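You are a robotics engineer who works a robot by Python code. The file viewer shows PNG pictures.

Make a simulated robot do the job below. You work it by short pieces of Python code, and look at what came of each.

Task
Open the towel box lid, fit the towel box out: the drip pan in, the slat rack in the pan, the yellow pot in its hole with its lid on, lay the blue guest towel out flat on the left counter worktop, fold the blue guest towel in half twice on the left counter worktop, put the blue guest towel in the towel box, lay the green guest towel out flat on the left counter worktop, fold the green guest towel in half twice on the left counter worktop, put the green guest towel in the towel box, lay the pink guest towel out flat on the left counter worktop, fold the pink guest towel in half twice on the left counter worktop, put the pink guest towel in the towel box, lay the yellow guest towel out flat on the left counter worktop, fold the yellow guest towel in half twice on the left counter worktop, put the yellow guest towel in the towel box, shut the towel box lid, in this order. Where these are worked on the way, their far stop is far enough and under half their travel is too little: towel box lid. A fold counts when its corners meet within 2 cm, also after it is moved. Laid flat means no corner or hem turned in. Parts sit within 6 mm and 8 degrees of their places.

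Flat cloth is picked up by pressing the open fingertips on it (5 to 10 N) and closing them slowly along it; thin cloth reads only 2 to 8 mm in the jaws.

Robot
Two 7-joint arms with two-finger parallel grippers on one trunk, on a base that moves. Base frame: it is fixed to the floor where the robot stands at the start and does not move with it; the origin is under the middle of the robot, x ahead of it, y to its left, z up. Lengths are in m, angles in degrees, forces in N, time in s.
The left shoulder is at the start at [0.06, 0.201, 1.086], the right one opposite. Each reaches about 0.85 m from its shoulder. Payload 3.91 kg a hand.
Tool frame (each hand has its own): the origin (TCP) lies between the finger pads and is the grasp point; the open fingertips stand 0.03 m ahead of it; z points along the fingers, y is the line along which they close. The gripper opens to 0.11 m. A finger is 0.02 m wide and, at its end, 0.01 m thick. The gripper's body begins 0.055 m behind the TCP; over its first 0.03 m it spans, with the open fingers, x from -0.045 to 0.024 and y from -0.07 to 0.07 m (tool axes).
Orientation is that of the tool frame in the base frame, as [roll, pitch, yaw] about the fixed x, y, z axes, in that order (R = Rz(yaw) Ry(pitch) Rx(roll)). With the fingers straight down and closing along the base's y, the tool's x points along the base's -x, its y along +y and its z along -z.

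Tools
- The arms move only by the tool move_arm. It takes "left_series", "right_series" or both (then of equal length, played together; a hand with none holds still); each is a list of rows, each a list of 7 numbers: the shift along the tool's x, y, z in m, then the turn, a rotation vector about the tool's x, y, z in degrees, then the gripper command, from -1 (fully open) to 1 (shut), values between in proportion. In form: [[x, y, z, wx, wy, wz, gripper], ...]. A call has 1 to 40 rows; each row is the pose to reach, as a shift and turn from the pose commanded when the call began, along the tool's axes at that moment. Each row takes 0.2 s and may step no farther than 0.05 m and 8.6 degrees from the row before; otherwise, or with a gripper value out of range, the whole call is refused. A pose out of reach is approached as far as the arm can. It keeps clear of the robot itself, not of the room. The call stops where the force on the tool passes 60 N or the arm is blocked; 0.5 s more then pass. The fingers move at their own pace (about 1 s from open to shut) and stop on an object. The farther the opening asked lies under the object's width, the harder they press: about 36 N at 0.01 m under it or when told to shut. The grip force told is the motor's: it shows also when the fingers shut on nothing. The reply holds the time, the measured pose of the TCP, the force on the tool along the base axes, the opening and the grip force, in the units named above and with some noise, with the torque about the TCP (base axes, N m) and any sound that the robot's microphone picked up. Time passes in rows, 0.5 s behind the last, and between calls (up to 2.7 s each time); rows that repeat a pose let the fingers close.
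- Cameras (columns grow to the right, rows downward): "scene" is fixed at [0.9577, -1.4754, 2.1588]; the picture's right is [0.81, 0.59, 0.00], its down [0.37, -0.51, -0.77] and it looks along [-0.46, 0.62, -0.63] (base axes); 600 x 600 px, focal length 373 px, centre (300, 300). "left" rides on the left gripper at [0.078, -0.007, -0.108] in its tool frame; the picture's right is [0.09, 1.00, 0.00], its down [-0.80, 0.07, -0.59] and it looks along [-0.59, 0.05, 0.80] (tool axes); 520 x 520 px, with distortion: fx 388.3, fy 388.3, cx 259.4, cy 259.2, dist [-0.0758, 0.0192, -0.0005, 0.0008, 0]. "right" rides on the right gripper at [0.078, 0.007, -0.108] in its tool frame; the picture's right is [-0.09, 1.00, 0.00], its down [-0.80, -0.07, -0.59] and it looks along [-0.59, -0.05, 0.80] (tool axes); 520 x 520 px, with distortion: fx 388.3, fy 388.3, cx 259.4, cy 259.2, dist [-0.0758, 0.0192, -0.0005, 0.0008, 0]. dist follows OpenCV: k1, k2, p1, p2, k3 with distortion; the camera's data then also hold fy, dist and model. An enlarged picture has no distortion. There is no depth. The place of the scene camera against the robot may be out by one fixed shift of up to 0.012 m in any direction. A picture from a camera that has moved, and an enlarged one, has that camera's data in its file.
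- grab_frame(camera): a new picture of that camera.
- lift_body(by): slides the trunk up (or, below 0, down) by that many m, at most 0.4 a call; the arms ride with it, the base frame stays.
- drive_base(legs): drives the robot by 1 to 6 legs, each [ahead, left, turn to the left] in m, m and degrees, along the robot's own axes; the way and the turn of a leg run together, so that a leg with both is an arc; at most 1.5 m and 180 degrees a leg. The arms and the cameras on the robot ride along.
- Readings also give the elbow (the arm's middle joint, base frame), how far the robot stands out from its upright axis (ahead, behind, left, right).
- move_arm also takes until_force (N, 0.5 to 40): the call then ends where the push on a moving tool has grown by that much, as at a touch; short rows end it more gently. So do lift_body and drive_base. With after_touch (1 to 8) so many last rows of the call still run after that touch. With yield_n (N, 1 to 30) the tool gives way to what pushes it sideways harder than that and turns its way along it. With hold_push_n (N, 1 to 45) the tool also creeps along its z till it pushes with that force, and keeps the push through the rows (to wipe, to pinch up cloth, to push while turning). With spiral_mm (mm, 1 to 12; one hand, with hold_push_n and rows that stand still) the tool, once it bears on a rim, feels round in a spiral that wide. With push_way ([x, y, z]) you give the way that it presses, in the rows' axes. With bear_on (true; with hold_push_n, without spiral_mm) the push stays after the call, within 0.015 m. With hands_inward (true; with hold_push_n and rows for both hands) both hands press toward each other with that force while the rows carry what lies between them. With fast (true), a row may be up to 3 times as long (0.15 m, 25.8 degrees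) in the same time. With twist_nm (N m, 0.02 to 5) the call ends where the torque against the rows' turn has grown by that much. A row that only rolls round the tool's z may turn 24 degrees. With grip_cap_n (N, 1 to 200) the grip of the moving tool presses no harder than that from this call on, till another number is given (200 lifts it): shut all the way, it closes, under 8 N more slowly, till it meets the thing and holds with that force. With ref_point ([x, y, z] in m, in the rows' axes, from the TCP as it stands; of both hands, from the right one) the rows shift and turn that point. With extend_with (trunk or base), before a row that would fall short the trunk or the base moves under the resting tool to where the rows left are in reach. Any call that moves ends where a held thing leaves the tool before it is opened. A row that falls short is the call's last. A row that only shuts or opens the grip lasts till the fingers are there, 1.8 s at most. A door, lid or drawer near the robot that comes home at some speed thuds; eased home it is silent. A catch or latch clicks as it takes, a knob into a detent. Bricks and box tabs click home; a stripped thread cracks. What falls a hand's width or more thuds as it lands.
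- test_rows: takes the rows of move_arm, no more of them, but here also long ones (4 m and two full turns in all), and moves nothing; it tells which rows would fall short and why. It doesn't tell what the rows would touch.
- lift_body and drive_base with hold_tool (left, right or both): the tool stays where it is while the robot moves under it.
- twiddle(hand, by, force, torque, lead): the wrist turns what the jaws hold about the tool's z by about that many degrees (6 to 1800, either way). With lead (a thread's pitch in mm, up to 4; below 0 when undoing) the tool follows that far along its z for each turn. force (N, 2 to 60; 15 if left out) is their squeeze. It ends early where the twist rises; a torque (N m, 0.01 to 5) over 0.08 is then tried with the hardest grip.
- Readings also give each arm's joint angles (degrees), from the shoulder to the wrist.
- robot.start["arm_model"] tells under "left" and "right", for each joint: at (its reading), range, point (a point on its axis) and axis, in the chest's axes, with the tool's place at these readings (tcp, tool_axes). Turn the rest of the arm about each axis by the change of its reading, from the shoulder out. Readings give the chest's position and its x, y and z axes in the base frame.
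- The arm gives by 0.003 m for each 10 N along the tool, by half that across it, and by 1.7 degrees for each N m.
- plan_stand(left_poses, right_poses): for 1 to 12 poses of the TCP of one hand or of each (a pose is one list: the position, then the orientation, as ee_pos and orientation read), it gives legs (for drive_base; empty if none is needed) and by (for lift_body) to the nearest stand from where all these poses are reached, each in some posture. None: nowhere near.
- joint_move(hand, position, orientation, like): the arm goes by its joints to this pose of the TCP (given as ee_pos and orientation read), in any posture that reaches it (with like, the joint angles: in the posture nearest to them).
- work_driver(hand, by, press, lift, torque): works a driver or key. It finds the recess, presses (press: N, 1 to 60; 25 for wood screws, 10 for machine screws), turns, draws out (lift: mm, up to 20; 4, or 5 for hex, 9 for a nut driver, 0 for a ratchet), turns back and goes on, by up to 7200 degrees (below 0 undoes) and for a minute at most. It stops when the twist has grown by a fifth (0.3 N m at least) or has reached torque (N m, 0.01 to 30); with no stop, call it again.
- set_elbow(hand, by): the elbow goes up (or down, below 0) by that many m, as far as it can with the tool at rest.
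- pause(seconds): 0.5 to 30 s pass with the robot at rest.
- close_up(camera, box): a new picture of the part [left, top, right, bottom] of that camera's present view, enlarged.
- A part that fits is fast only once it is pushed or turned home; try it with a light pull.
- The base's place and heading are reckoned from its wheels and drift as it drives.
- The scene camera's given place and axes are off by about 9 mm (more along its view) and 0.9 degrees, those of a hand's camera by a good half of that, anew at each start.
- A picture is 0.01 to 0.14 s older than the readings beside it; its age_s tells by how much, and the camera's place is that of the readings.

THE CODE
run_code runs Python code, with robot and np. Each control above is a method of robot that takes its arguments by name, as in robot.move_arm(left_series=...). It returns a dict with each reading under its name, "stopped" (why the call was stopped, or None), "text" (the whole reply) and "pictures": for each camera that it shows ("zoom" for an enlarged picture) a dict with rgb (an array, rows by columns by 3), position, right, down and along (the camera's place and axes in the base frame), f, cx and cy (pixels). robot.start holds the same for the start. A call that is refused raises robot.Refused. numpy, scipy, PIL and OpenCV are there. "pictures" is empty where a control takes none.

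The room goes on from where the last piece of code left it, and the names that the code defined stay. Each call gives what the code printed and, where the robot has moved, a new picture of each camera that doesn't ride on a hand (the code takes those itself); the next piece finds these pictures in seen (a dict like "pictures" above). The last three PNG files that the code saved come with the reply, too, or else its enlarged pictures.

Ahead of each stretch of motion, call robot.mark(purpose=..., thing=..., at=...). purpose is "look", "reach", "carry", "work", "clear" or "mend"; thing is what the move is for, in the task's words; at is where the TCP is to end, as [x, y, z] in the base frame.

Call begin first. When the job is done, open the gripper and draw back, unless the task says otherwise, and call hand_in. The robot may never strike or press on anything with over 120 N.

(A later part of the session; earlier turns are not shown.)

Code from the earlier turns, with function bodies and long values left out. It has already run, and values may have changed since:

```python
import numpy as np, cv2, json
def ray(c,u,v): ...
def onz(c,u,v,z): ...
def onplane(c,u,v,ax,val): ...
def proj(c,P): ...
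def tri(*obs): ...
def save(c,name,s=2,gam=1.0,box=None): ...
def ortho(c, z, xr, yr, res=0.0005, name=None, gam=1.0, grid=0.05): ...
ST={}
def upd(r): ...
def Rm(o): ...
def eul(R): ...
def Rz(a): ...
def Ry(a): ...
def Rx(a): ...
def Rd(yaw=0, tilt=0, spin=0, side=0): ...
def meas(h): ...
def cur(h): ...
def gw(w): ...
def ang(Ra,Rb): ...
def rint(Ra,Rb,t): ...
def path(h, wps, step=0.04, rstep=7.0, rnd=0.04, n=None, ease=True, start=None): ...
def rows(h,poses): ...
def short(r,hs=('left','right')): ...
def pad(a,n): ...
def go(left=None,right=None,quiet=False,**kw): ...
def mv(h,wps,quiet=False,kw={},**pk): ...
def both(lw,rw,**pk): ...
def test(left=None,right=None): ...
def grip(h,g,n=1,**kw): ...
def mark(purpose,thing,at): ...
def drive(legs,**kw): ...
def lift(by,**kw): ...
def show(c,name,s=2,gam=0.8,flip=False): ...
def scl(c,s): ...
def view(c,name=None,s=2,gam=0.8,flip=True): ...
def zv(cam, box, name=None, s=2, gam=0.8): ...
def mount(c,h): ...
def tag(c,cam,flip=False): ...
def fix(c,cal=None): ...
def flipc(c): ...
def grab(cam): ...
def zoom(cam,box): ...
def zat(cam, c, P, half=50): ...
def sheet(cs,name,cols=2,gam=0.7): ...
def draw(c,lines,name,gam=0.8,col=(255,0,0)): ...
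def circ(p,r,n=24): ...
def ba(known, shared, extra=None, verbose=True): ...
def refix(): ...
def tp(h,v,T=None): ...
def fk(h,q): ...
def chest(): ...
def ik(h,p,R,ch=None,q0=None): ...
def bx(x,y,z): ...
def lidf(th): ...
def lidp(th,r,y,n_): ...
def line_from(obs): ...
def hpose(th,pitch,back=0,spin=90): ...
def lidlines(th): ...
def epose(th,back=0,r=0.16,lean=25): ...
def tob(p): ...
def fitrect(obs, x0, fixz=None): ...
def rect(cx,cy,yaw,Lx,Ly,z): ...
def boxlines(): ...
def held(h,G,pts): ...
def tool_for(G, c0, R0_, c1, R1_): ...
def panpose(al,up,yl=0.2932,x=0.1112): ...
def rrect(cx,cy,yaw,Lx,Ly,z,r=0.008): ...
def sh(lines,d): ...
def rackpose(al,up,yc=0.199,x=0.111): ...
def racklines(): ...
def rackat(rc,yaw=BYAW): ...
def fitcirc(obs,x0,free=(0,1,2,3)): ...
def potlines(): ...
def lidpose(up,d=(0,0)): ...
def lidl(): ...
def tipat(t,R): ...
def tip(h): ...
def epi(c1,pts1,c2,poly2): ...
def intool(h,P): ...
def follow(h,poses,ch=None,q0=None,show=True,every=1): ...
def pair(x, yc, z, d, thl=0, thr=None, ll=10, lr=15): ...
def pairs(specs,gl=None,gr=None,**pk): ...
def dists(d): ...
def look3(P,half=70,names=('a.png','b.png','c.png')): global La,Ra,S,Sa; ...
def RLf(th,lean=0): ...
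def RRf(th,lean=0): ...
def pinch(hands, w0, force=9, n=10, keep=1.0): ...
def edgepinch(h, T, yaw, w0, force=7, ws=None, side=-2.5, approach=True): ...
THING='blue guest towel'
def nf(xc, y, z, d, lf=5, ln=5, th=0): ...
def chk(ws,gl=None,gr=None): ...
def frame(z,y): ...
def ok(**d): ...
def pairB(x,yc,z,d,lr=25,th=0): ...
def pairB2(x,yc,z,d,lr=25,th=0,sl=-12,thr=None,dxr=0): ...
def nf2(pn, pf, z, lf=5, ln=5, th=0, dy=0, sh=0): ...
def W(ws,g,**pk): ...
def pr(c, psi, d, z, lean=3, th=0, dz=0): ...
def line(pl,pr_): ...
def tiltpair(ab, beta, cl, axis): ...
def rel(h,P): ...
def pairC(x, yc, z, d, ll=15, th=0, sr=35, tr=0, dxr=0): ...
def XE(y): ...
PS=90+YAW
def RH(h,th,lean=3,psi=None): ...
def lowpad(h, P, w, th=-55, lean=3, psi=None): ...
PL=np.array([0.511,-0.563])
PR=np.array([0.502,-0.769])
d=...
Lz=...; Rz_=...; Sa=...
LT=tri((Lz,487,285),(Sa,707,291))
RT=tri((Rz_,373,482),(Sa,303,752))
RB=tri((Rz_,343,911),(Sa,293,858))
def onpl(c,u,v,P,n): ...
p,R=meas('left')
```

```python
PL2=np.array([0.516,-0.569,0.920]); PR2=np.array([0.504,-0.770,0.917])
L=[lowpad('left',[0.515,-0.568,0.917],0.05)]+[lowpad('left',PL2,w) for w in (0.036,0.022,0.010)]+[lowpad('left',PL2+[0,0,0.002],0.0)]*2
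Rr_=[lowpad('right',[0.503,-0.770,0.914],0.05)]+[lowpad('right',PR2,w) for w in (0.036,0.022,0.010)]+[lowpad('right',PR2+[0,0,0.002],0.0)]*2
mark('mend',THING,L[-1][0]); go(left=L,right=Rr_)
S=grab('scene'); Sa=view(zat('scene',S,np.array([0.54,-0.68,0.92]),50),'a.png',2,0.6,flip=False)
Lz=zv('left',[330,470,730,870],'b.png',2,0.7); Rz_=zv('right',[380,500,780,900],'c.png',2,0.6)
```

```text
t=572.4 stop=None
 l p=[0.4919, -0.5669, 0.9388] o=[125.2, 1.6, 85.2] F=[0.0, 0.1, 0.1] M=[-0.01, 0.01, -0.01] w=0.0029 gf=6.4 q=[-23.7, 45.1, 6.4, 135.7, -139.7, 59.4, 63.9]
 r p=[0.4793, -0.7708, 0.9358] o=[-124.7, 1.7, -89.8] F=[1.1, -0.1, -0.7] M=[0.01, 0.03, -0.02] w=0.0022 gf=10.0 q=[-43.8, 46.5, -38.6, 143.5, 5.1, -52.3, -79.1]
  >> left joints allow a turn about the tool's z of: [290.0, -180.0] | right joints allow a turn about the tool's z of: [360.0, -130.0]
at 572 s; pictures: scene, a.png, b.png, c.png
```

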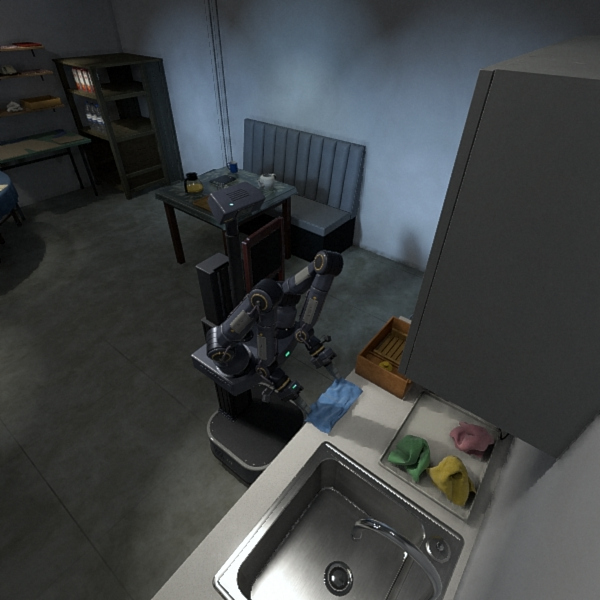

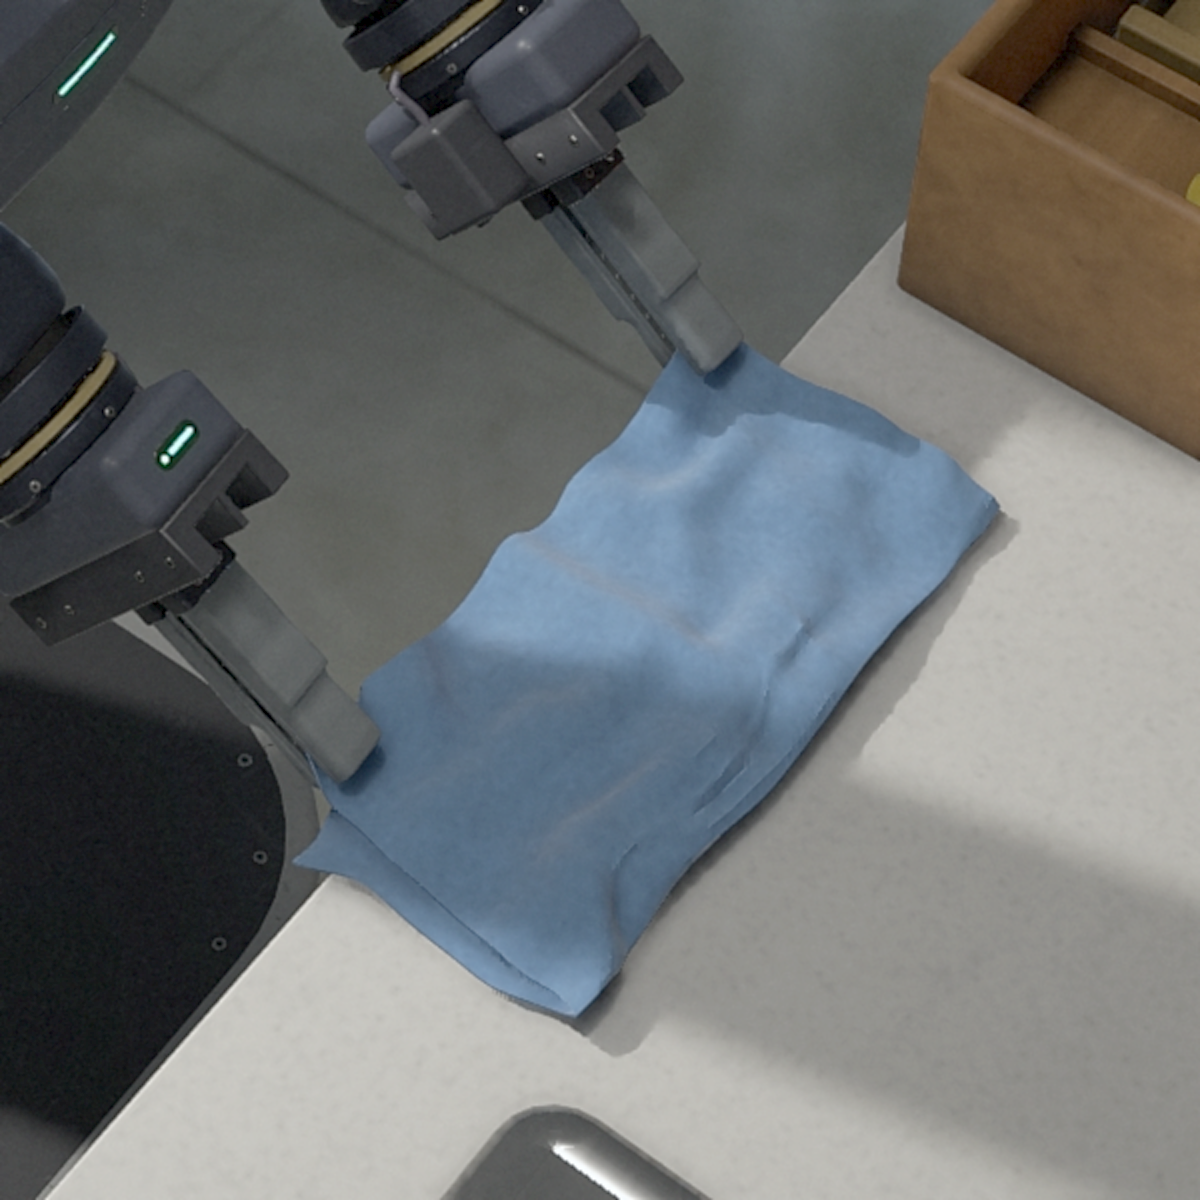

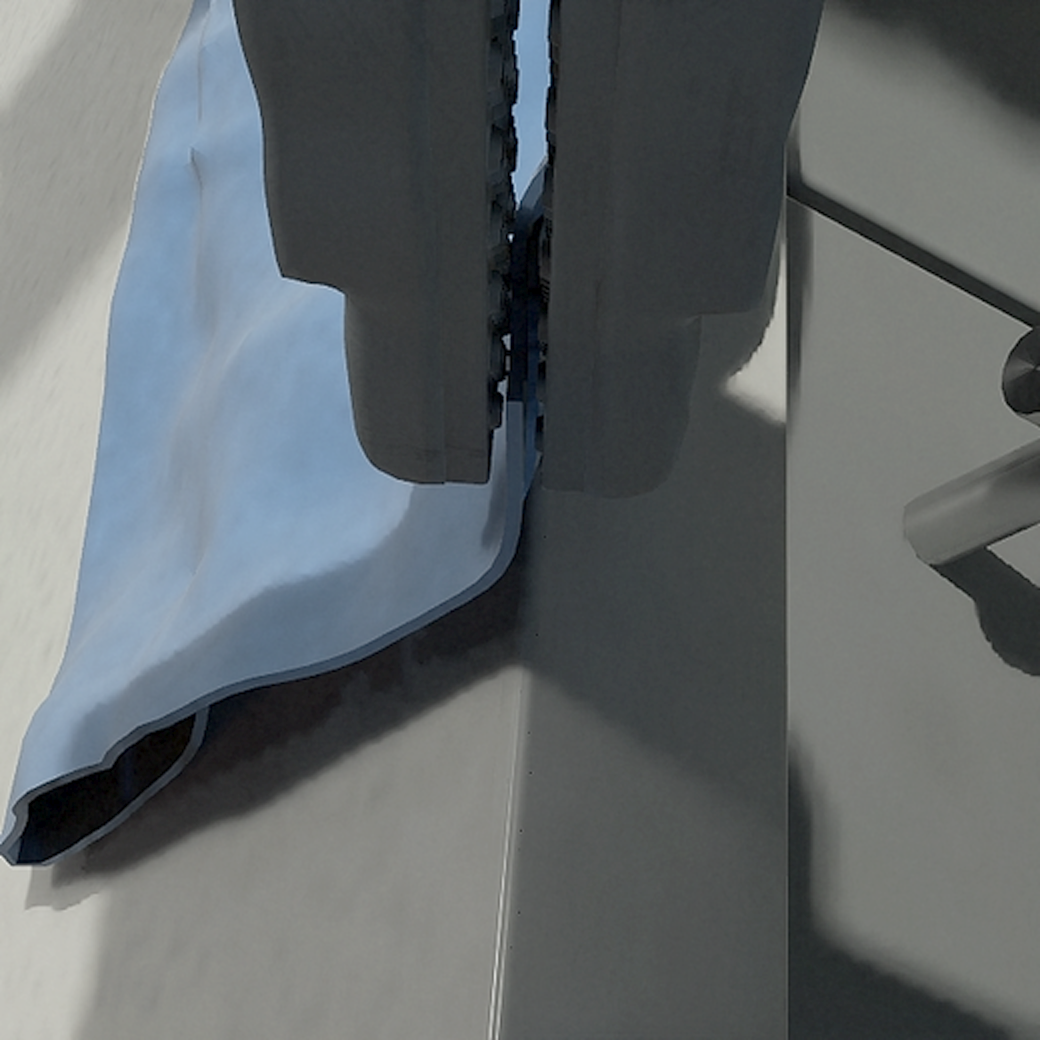

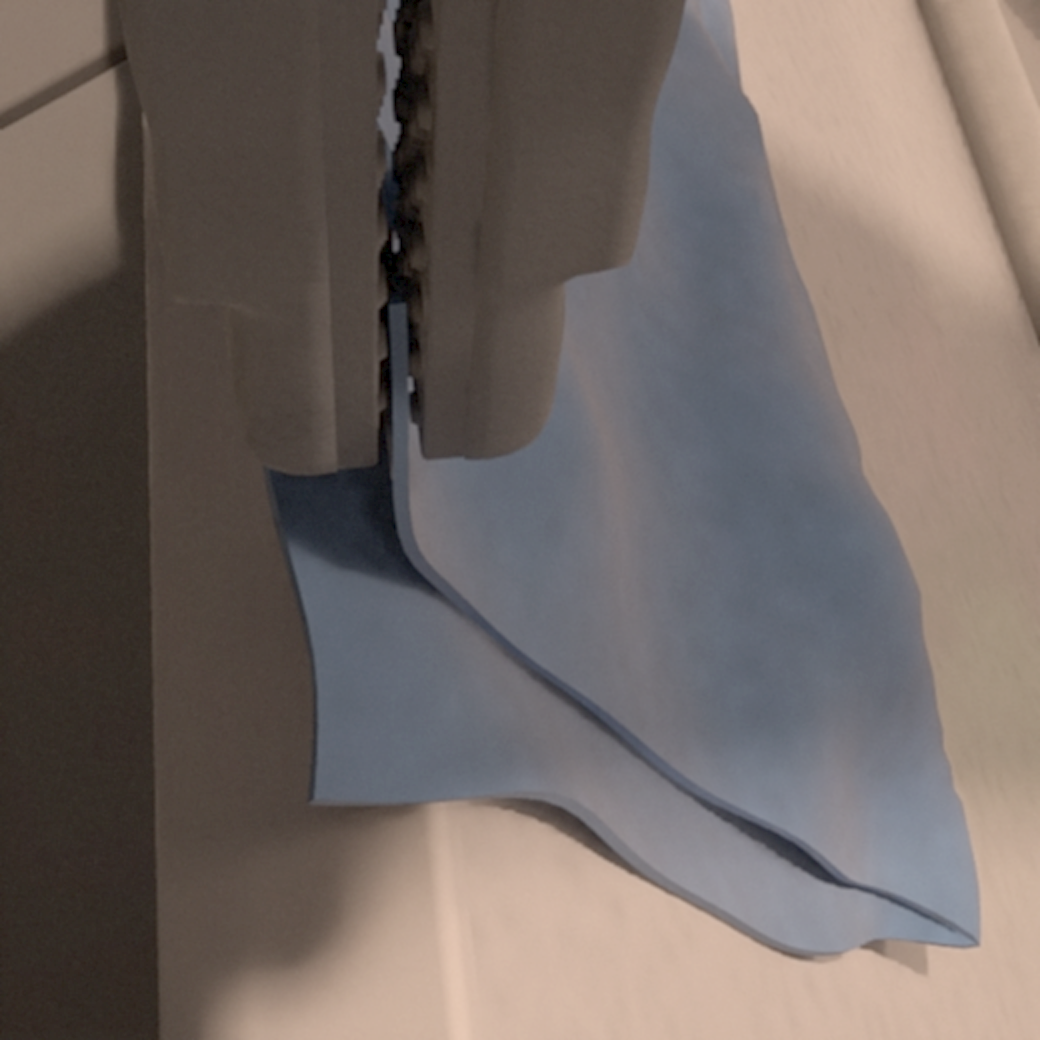

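```python
p,R=cur('right')
pe=p+[0.016,-0.017,0.006]
mark('mend',THING,pe); mv('right',[(p+[0.006,-0.012,0.008],R,1.0),(pe,R,1.0)],step=0.007,rnd=0.005)
print(ST['left_contact_force'],ST['left_width'])
S=grab('scene'); Sa=view(zat('scene',S,np.array([0.54,-0.68,0.92]),50),'a.png',2,0.6,flip=False)
Lz=zv('left',[330,470,730,870],'b.png',2,0.7); Rz_=zv('right',[380,500,780,900],'c.png',2,0.6)
```

```text
t=573.9 stop=None
 r p=[0.4959, -0.7876, 0.9419] o=[-124.7, 1.7, -89.7] F=[0.8, 1.1, -0.6] M=[0.0, 0.03, -0.01] w=0.0022 gf=9.2 q=[-40.5, 43.7, -40.5, 141.1, -0.3, -49.2, -79.6]
  >> right joints allow a turn about the tool's z of: [360.0, -130.0]
[-0.2, -0.7, 0.2] 0.0029
at 574 s; pictures: scene, a.png, b.png, c.png
```

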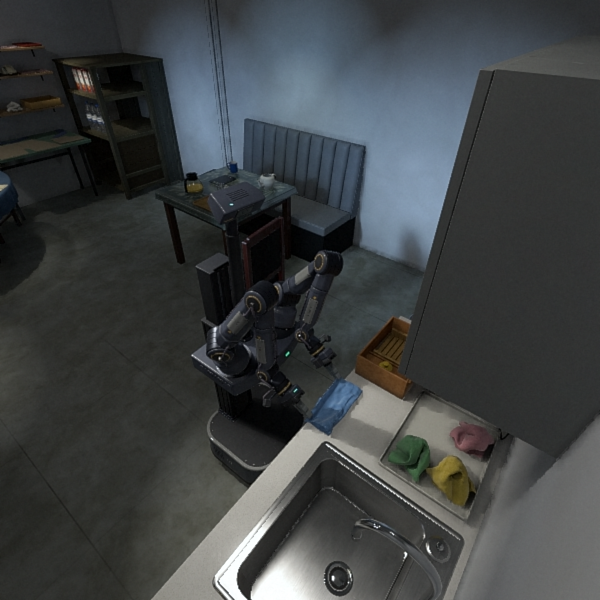

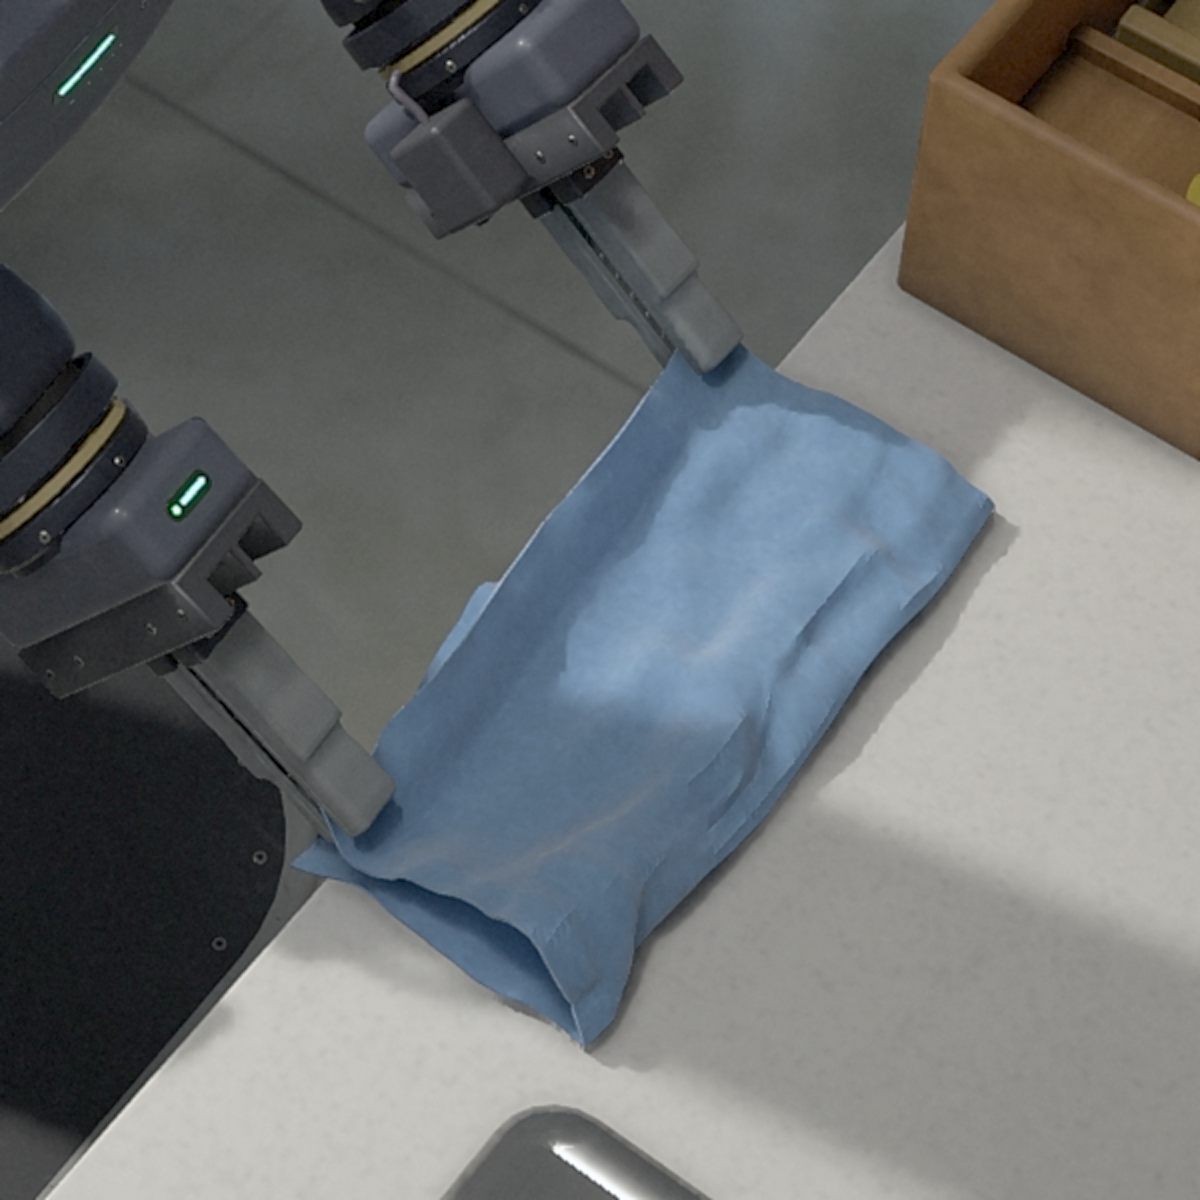

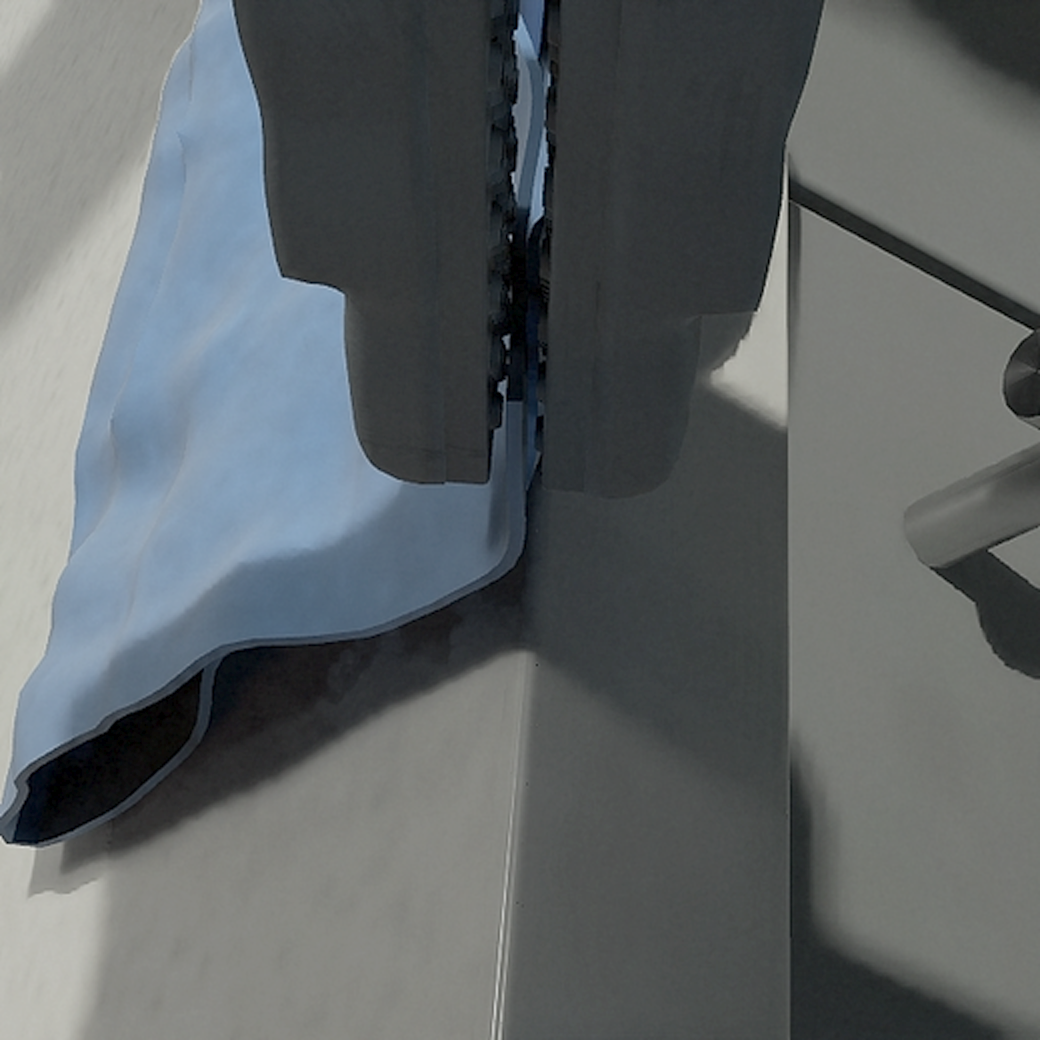

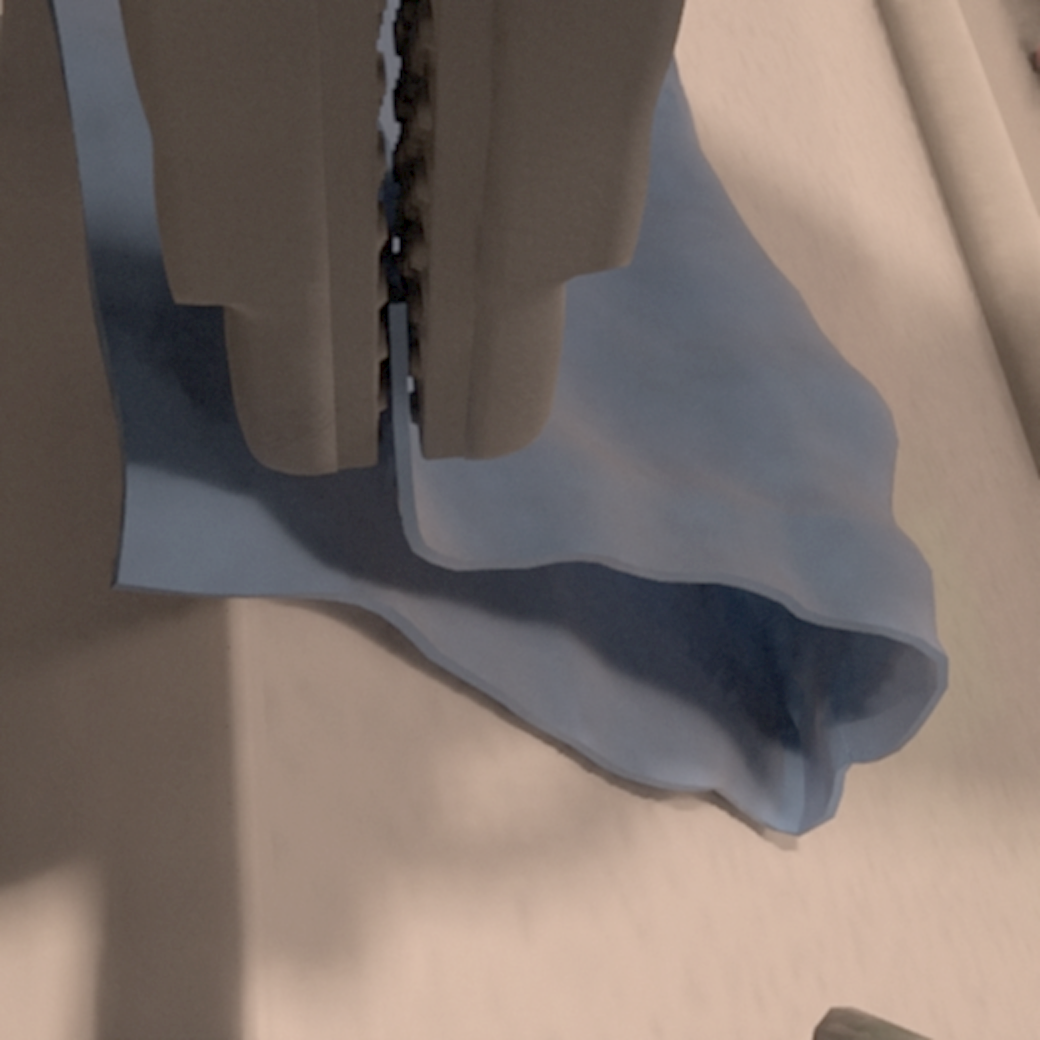

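```python
pl,Rl=cur('left'); pr_,Rr=cur('right')
L=[(pl,Rl,gw(0.022)),(pl+[-0.004,0,-0.004],Rl,gw(0.028)),(pl+[-0.018,0,-0.004],Rl,gw(0.03)),(pl+[-0.032,0,0.0],Rl,gw(0.03))]
Rr_=[(pr_,Rr,gw(0.022)),(pr_+[-0.004,0,-0.002],Rr,gw(0.028)),(pr_+[-0.018,0,-0.002],Rr,gw(0.03)),(pr_+[-0.034,0,0.0],Rr,gw(0.03))]
mark('clear',THING,L[-1][0]); go(left=L,right=Rr_)
S=grab('scene'); Sa=view(zat('scene',S,np.array([0.54,-0.68,0.92]),50),'a.png',2,0.6,flip=False)
Lz=zv('left',[330,520,730,920],'b.png',2,0.7); Rz_=zv('right',[380,500,780,900],'c.png',2,0.6)
```

```text
t=575.8 stop=None
 l p=[0.4604, -0.5665, 0.939] o=[124.7, 1.7, 85.1] F=[-0.2, 0.0, 0.0] M=[0.02, -0.01, 0.01] w=0.0306 gf=0.0 q=[-26.0, 46.1, 8.4, 140.7, -138.0, 65.3, 67.6]
 r p=[0.4611, -0.7878, 0.9422] o=[-124.8, 1.8, -89.7] F=[1.1, 0.1, -0.8] M=[-0.02, 0.02, -0.05] w=0.0310 gf=0.1 q=[-41.8, 43.2, -40.5, 147.4, 0.8, -54.5, -79.8]
  >> left joints allow a turn about the tool's z of: [290.0, -180.0] | right joints allow a turn about the tool's z of: [360.0, -120.0]
at 576 s; pictures: scene, a.png, b.png, c.png
```

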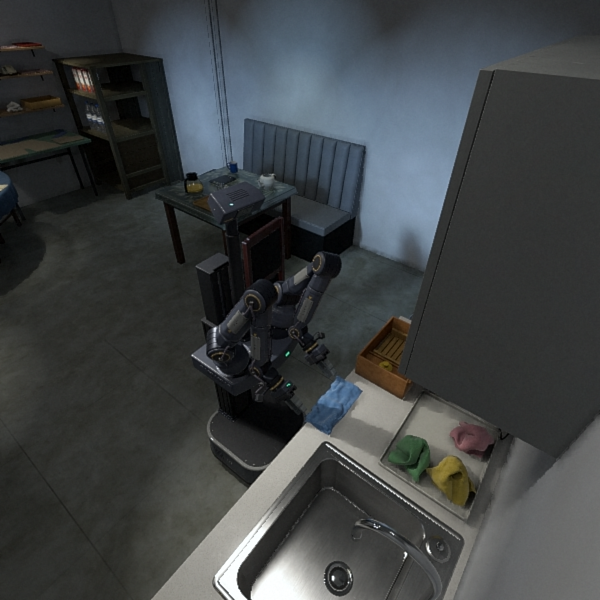

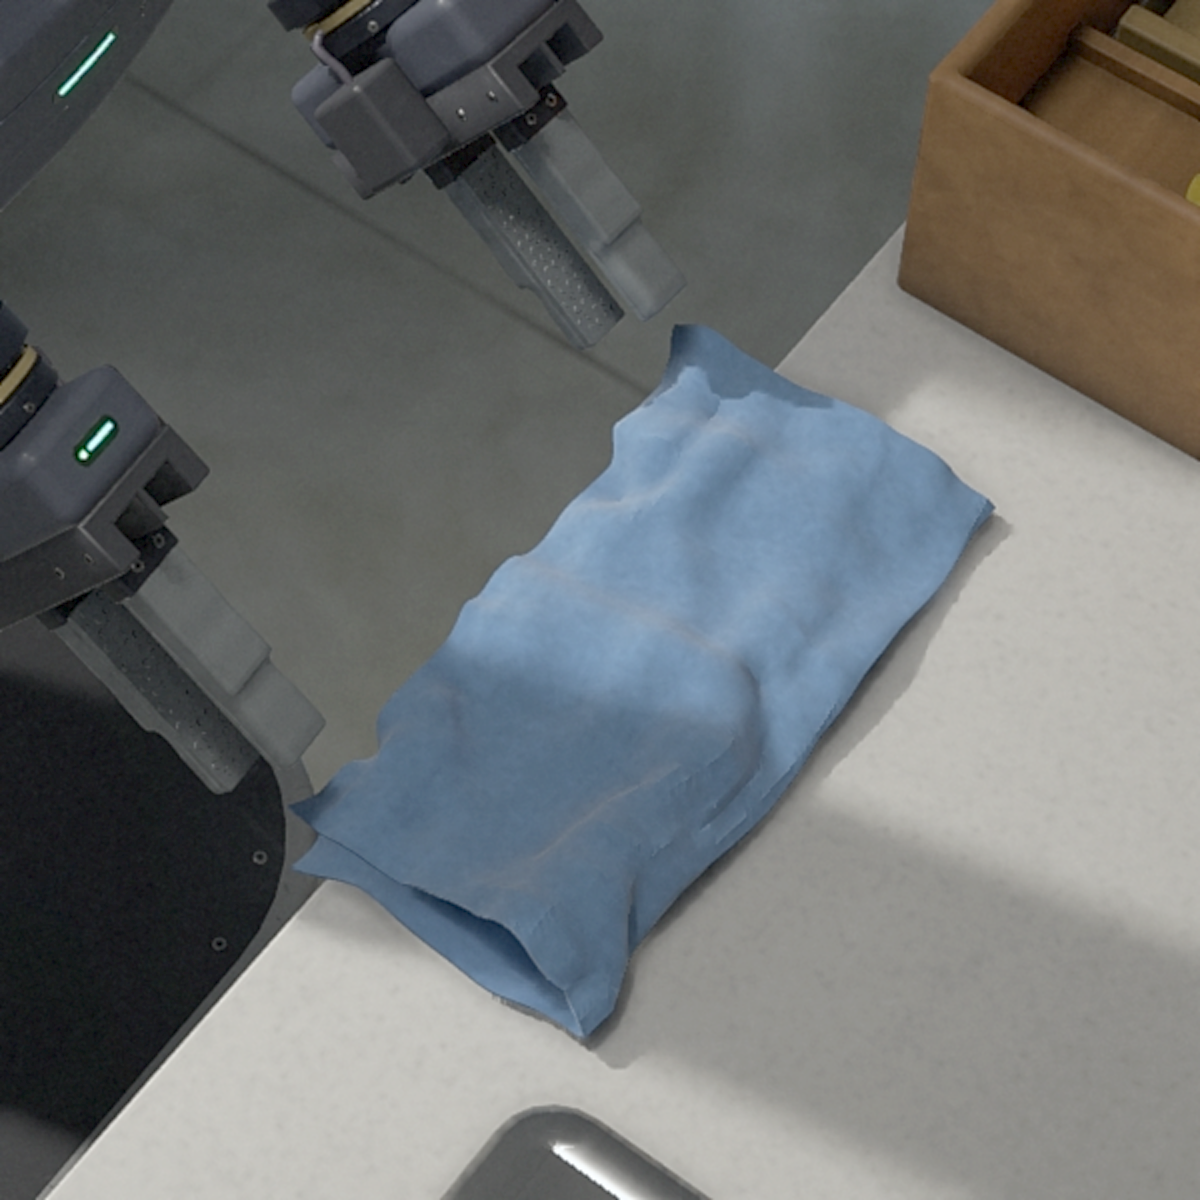

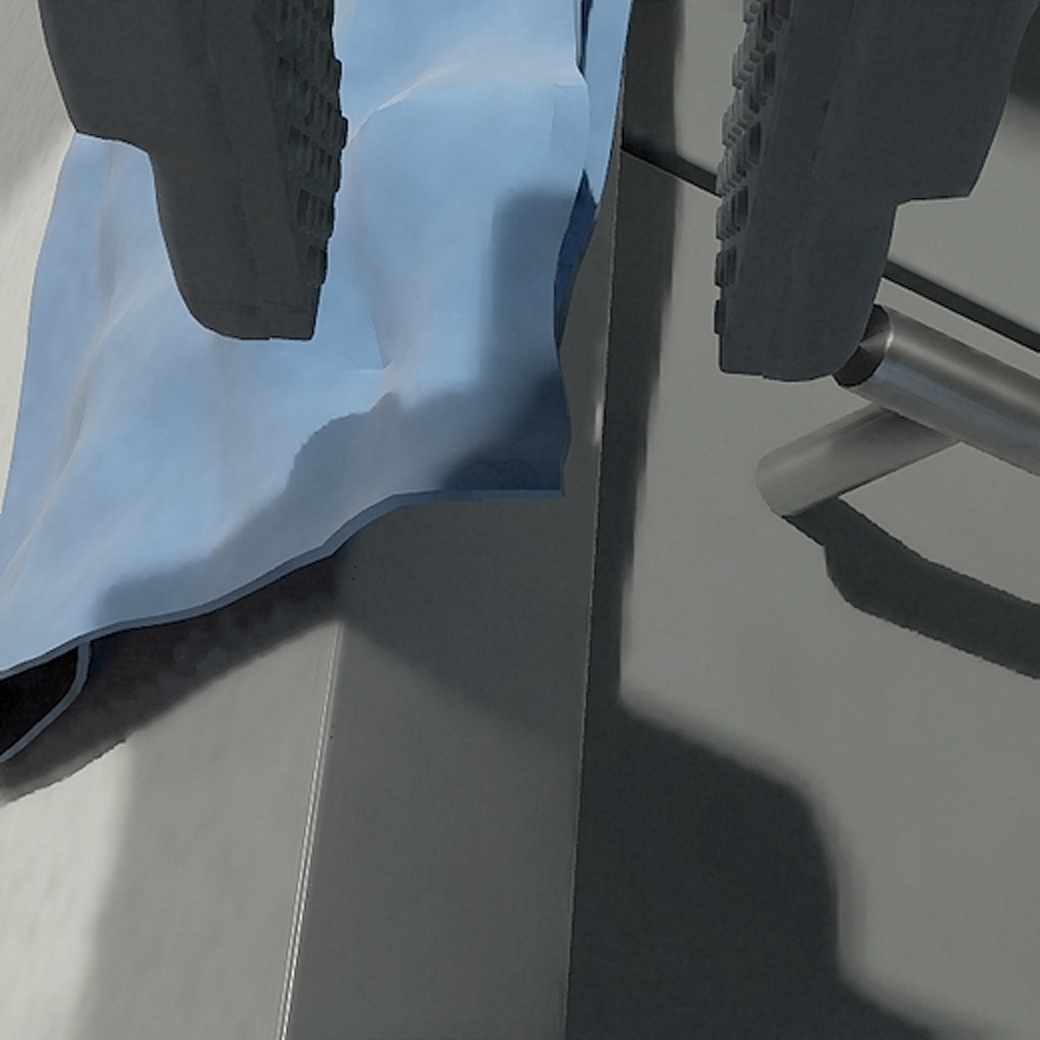

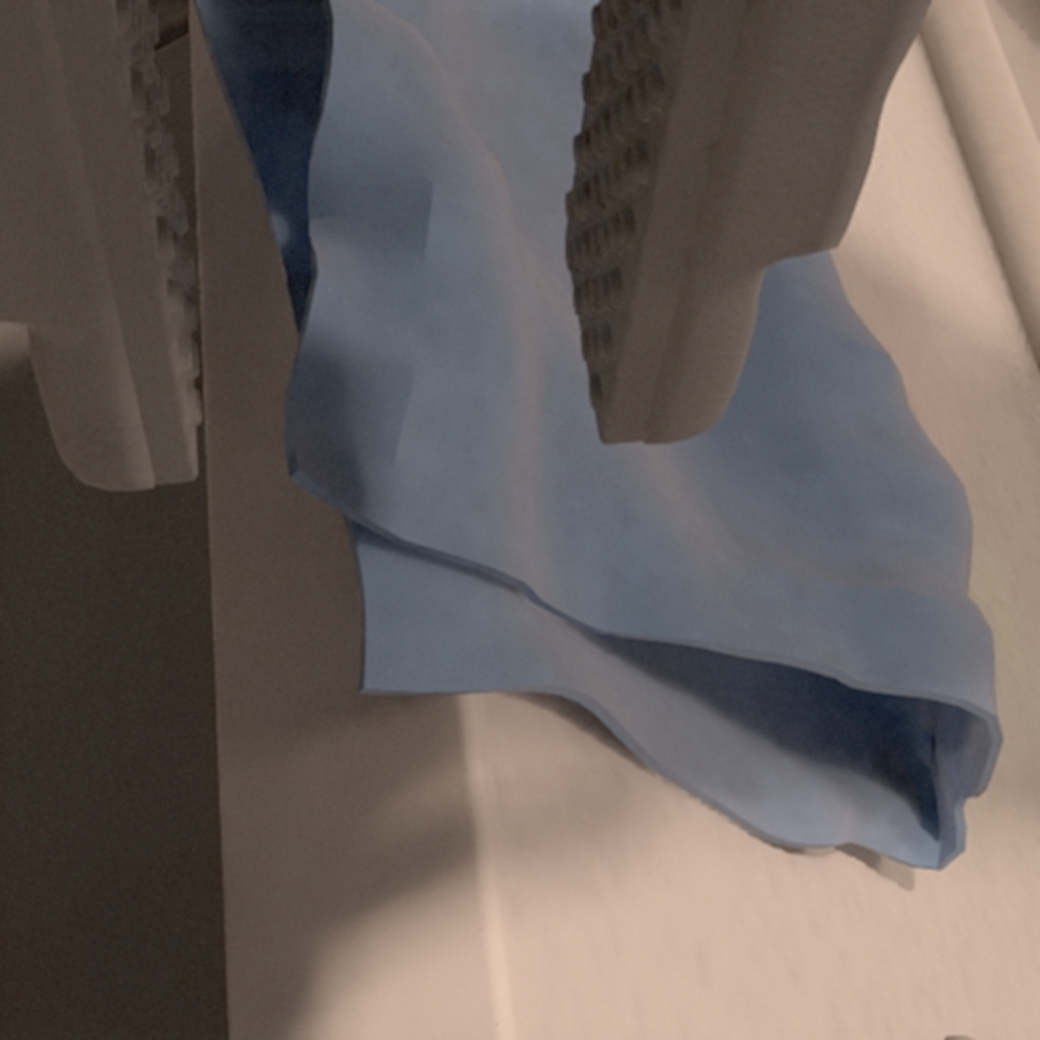

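```python
look3(np.array([0.55,-0.68,0.91]),70)
```

```text
at 576 s; pictures: a.png, b.png, c.png
```

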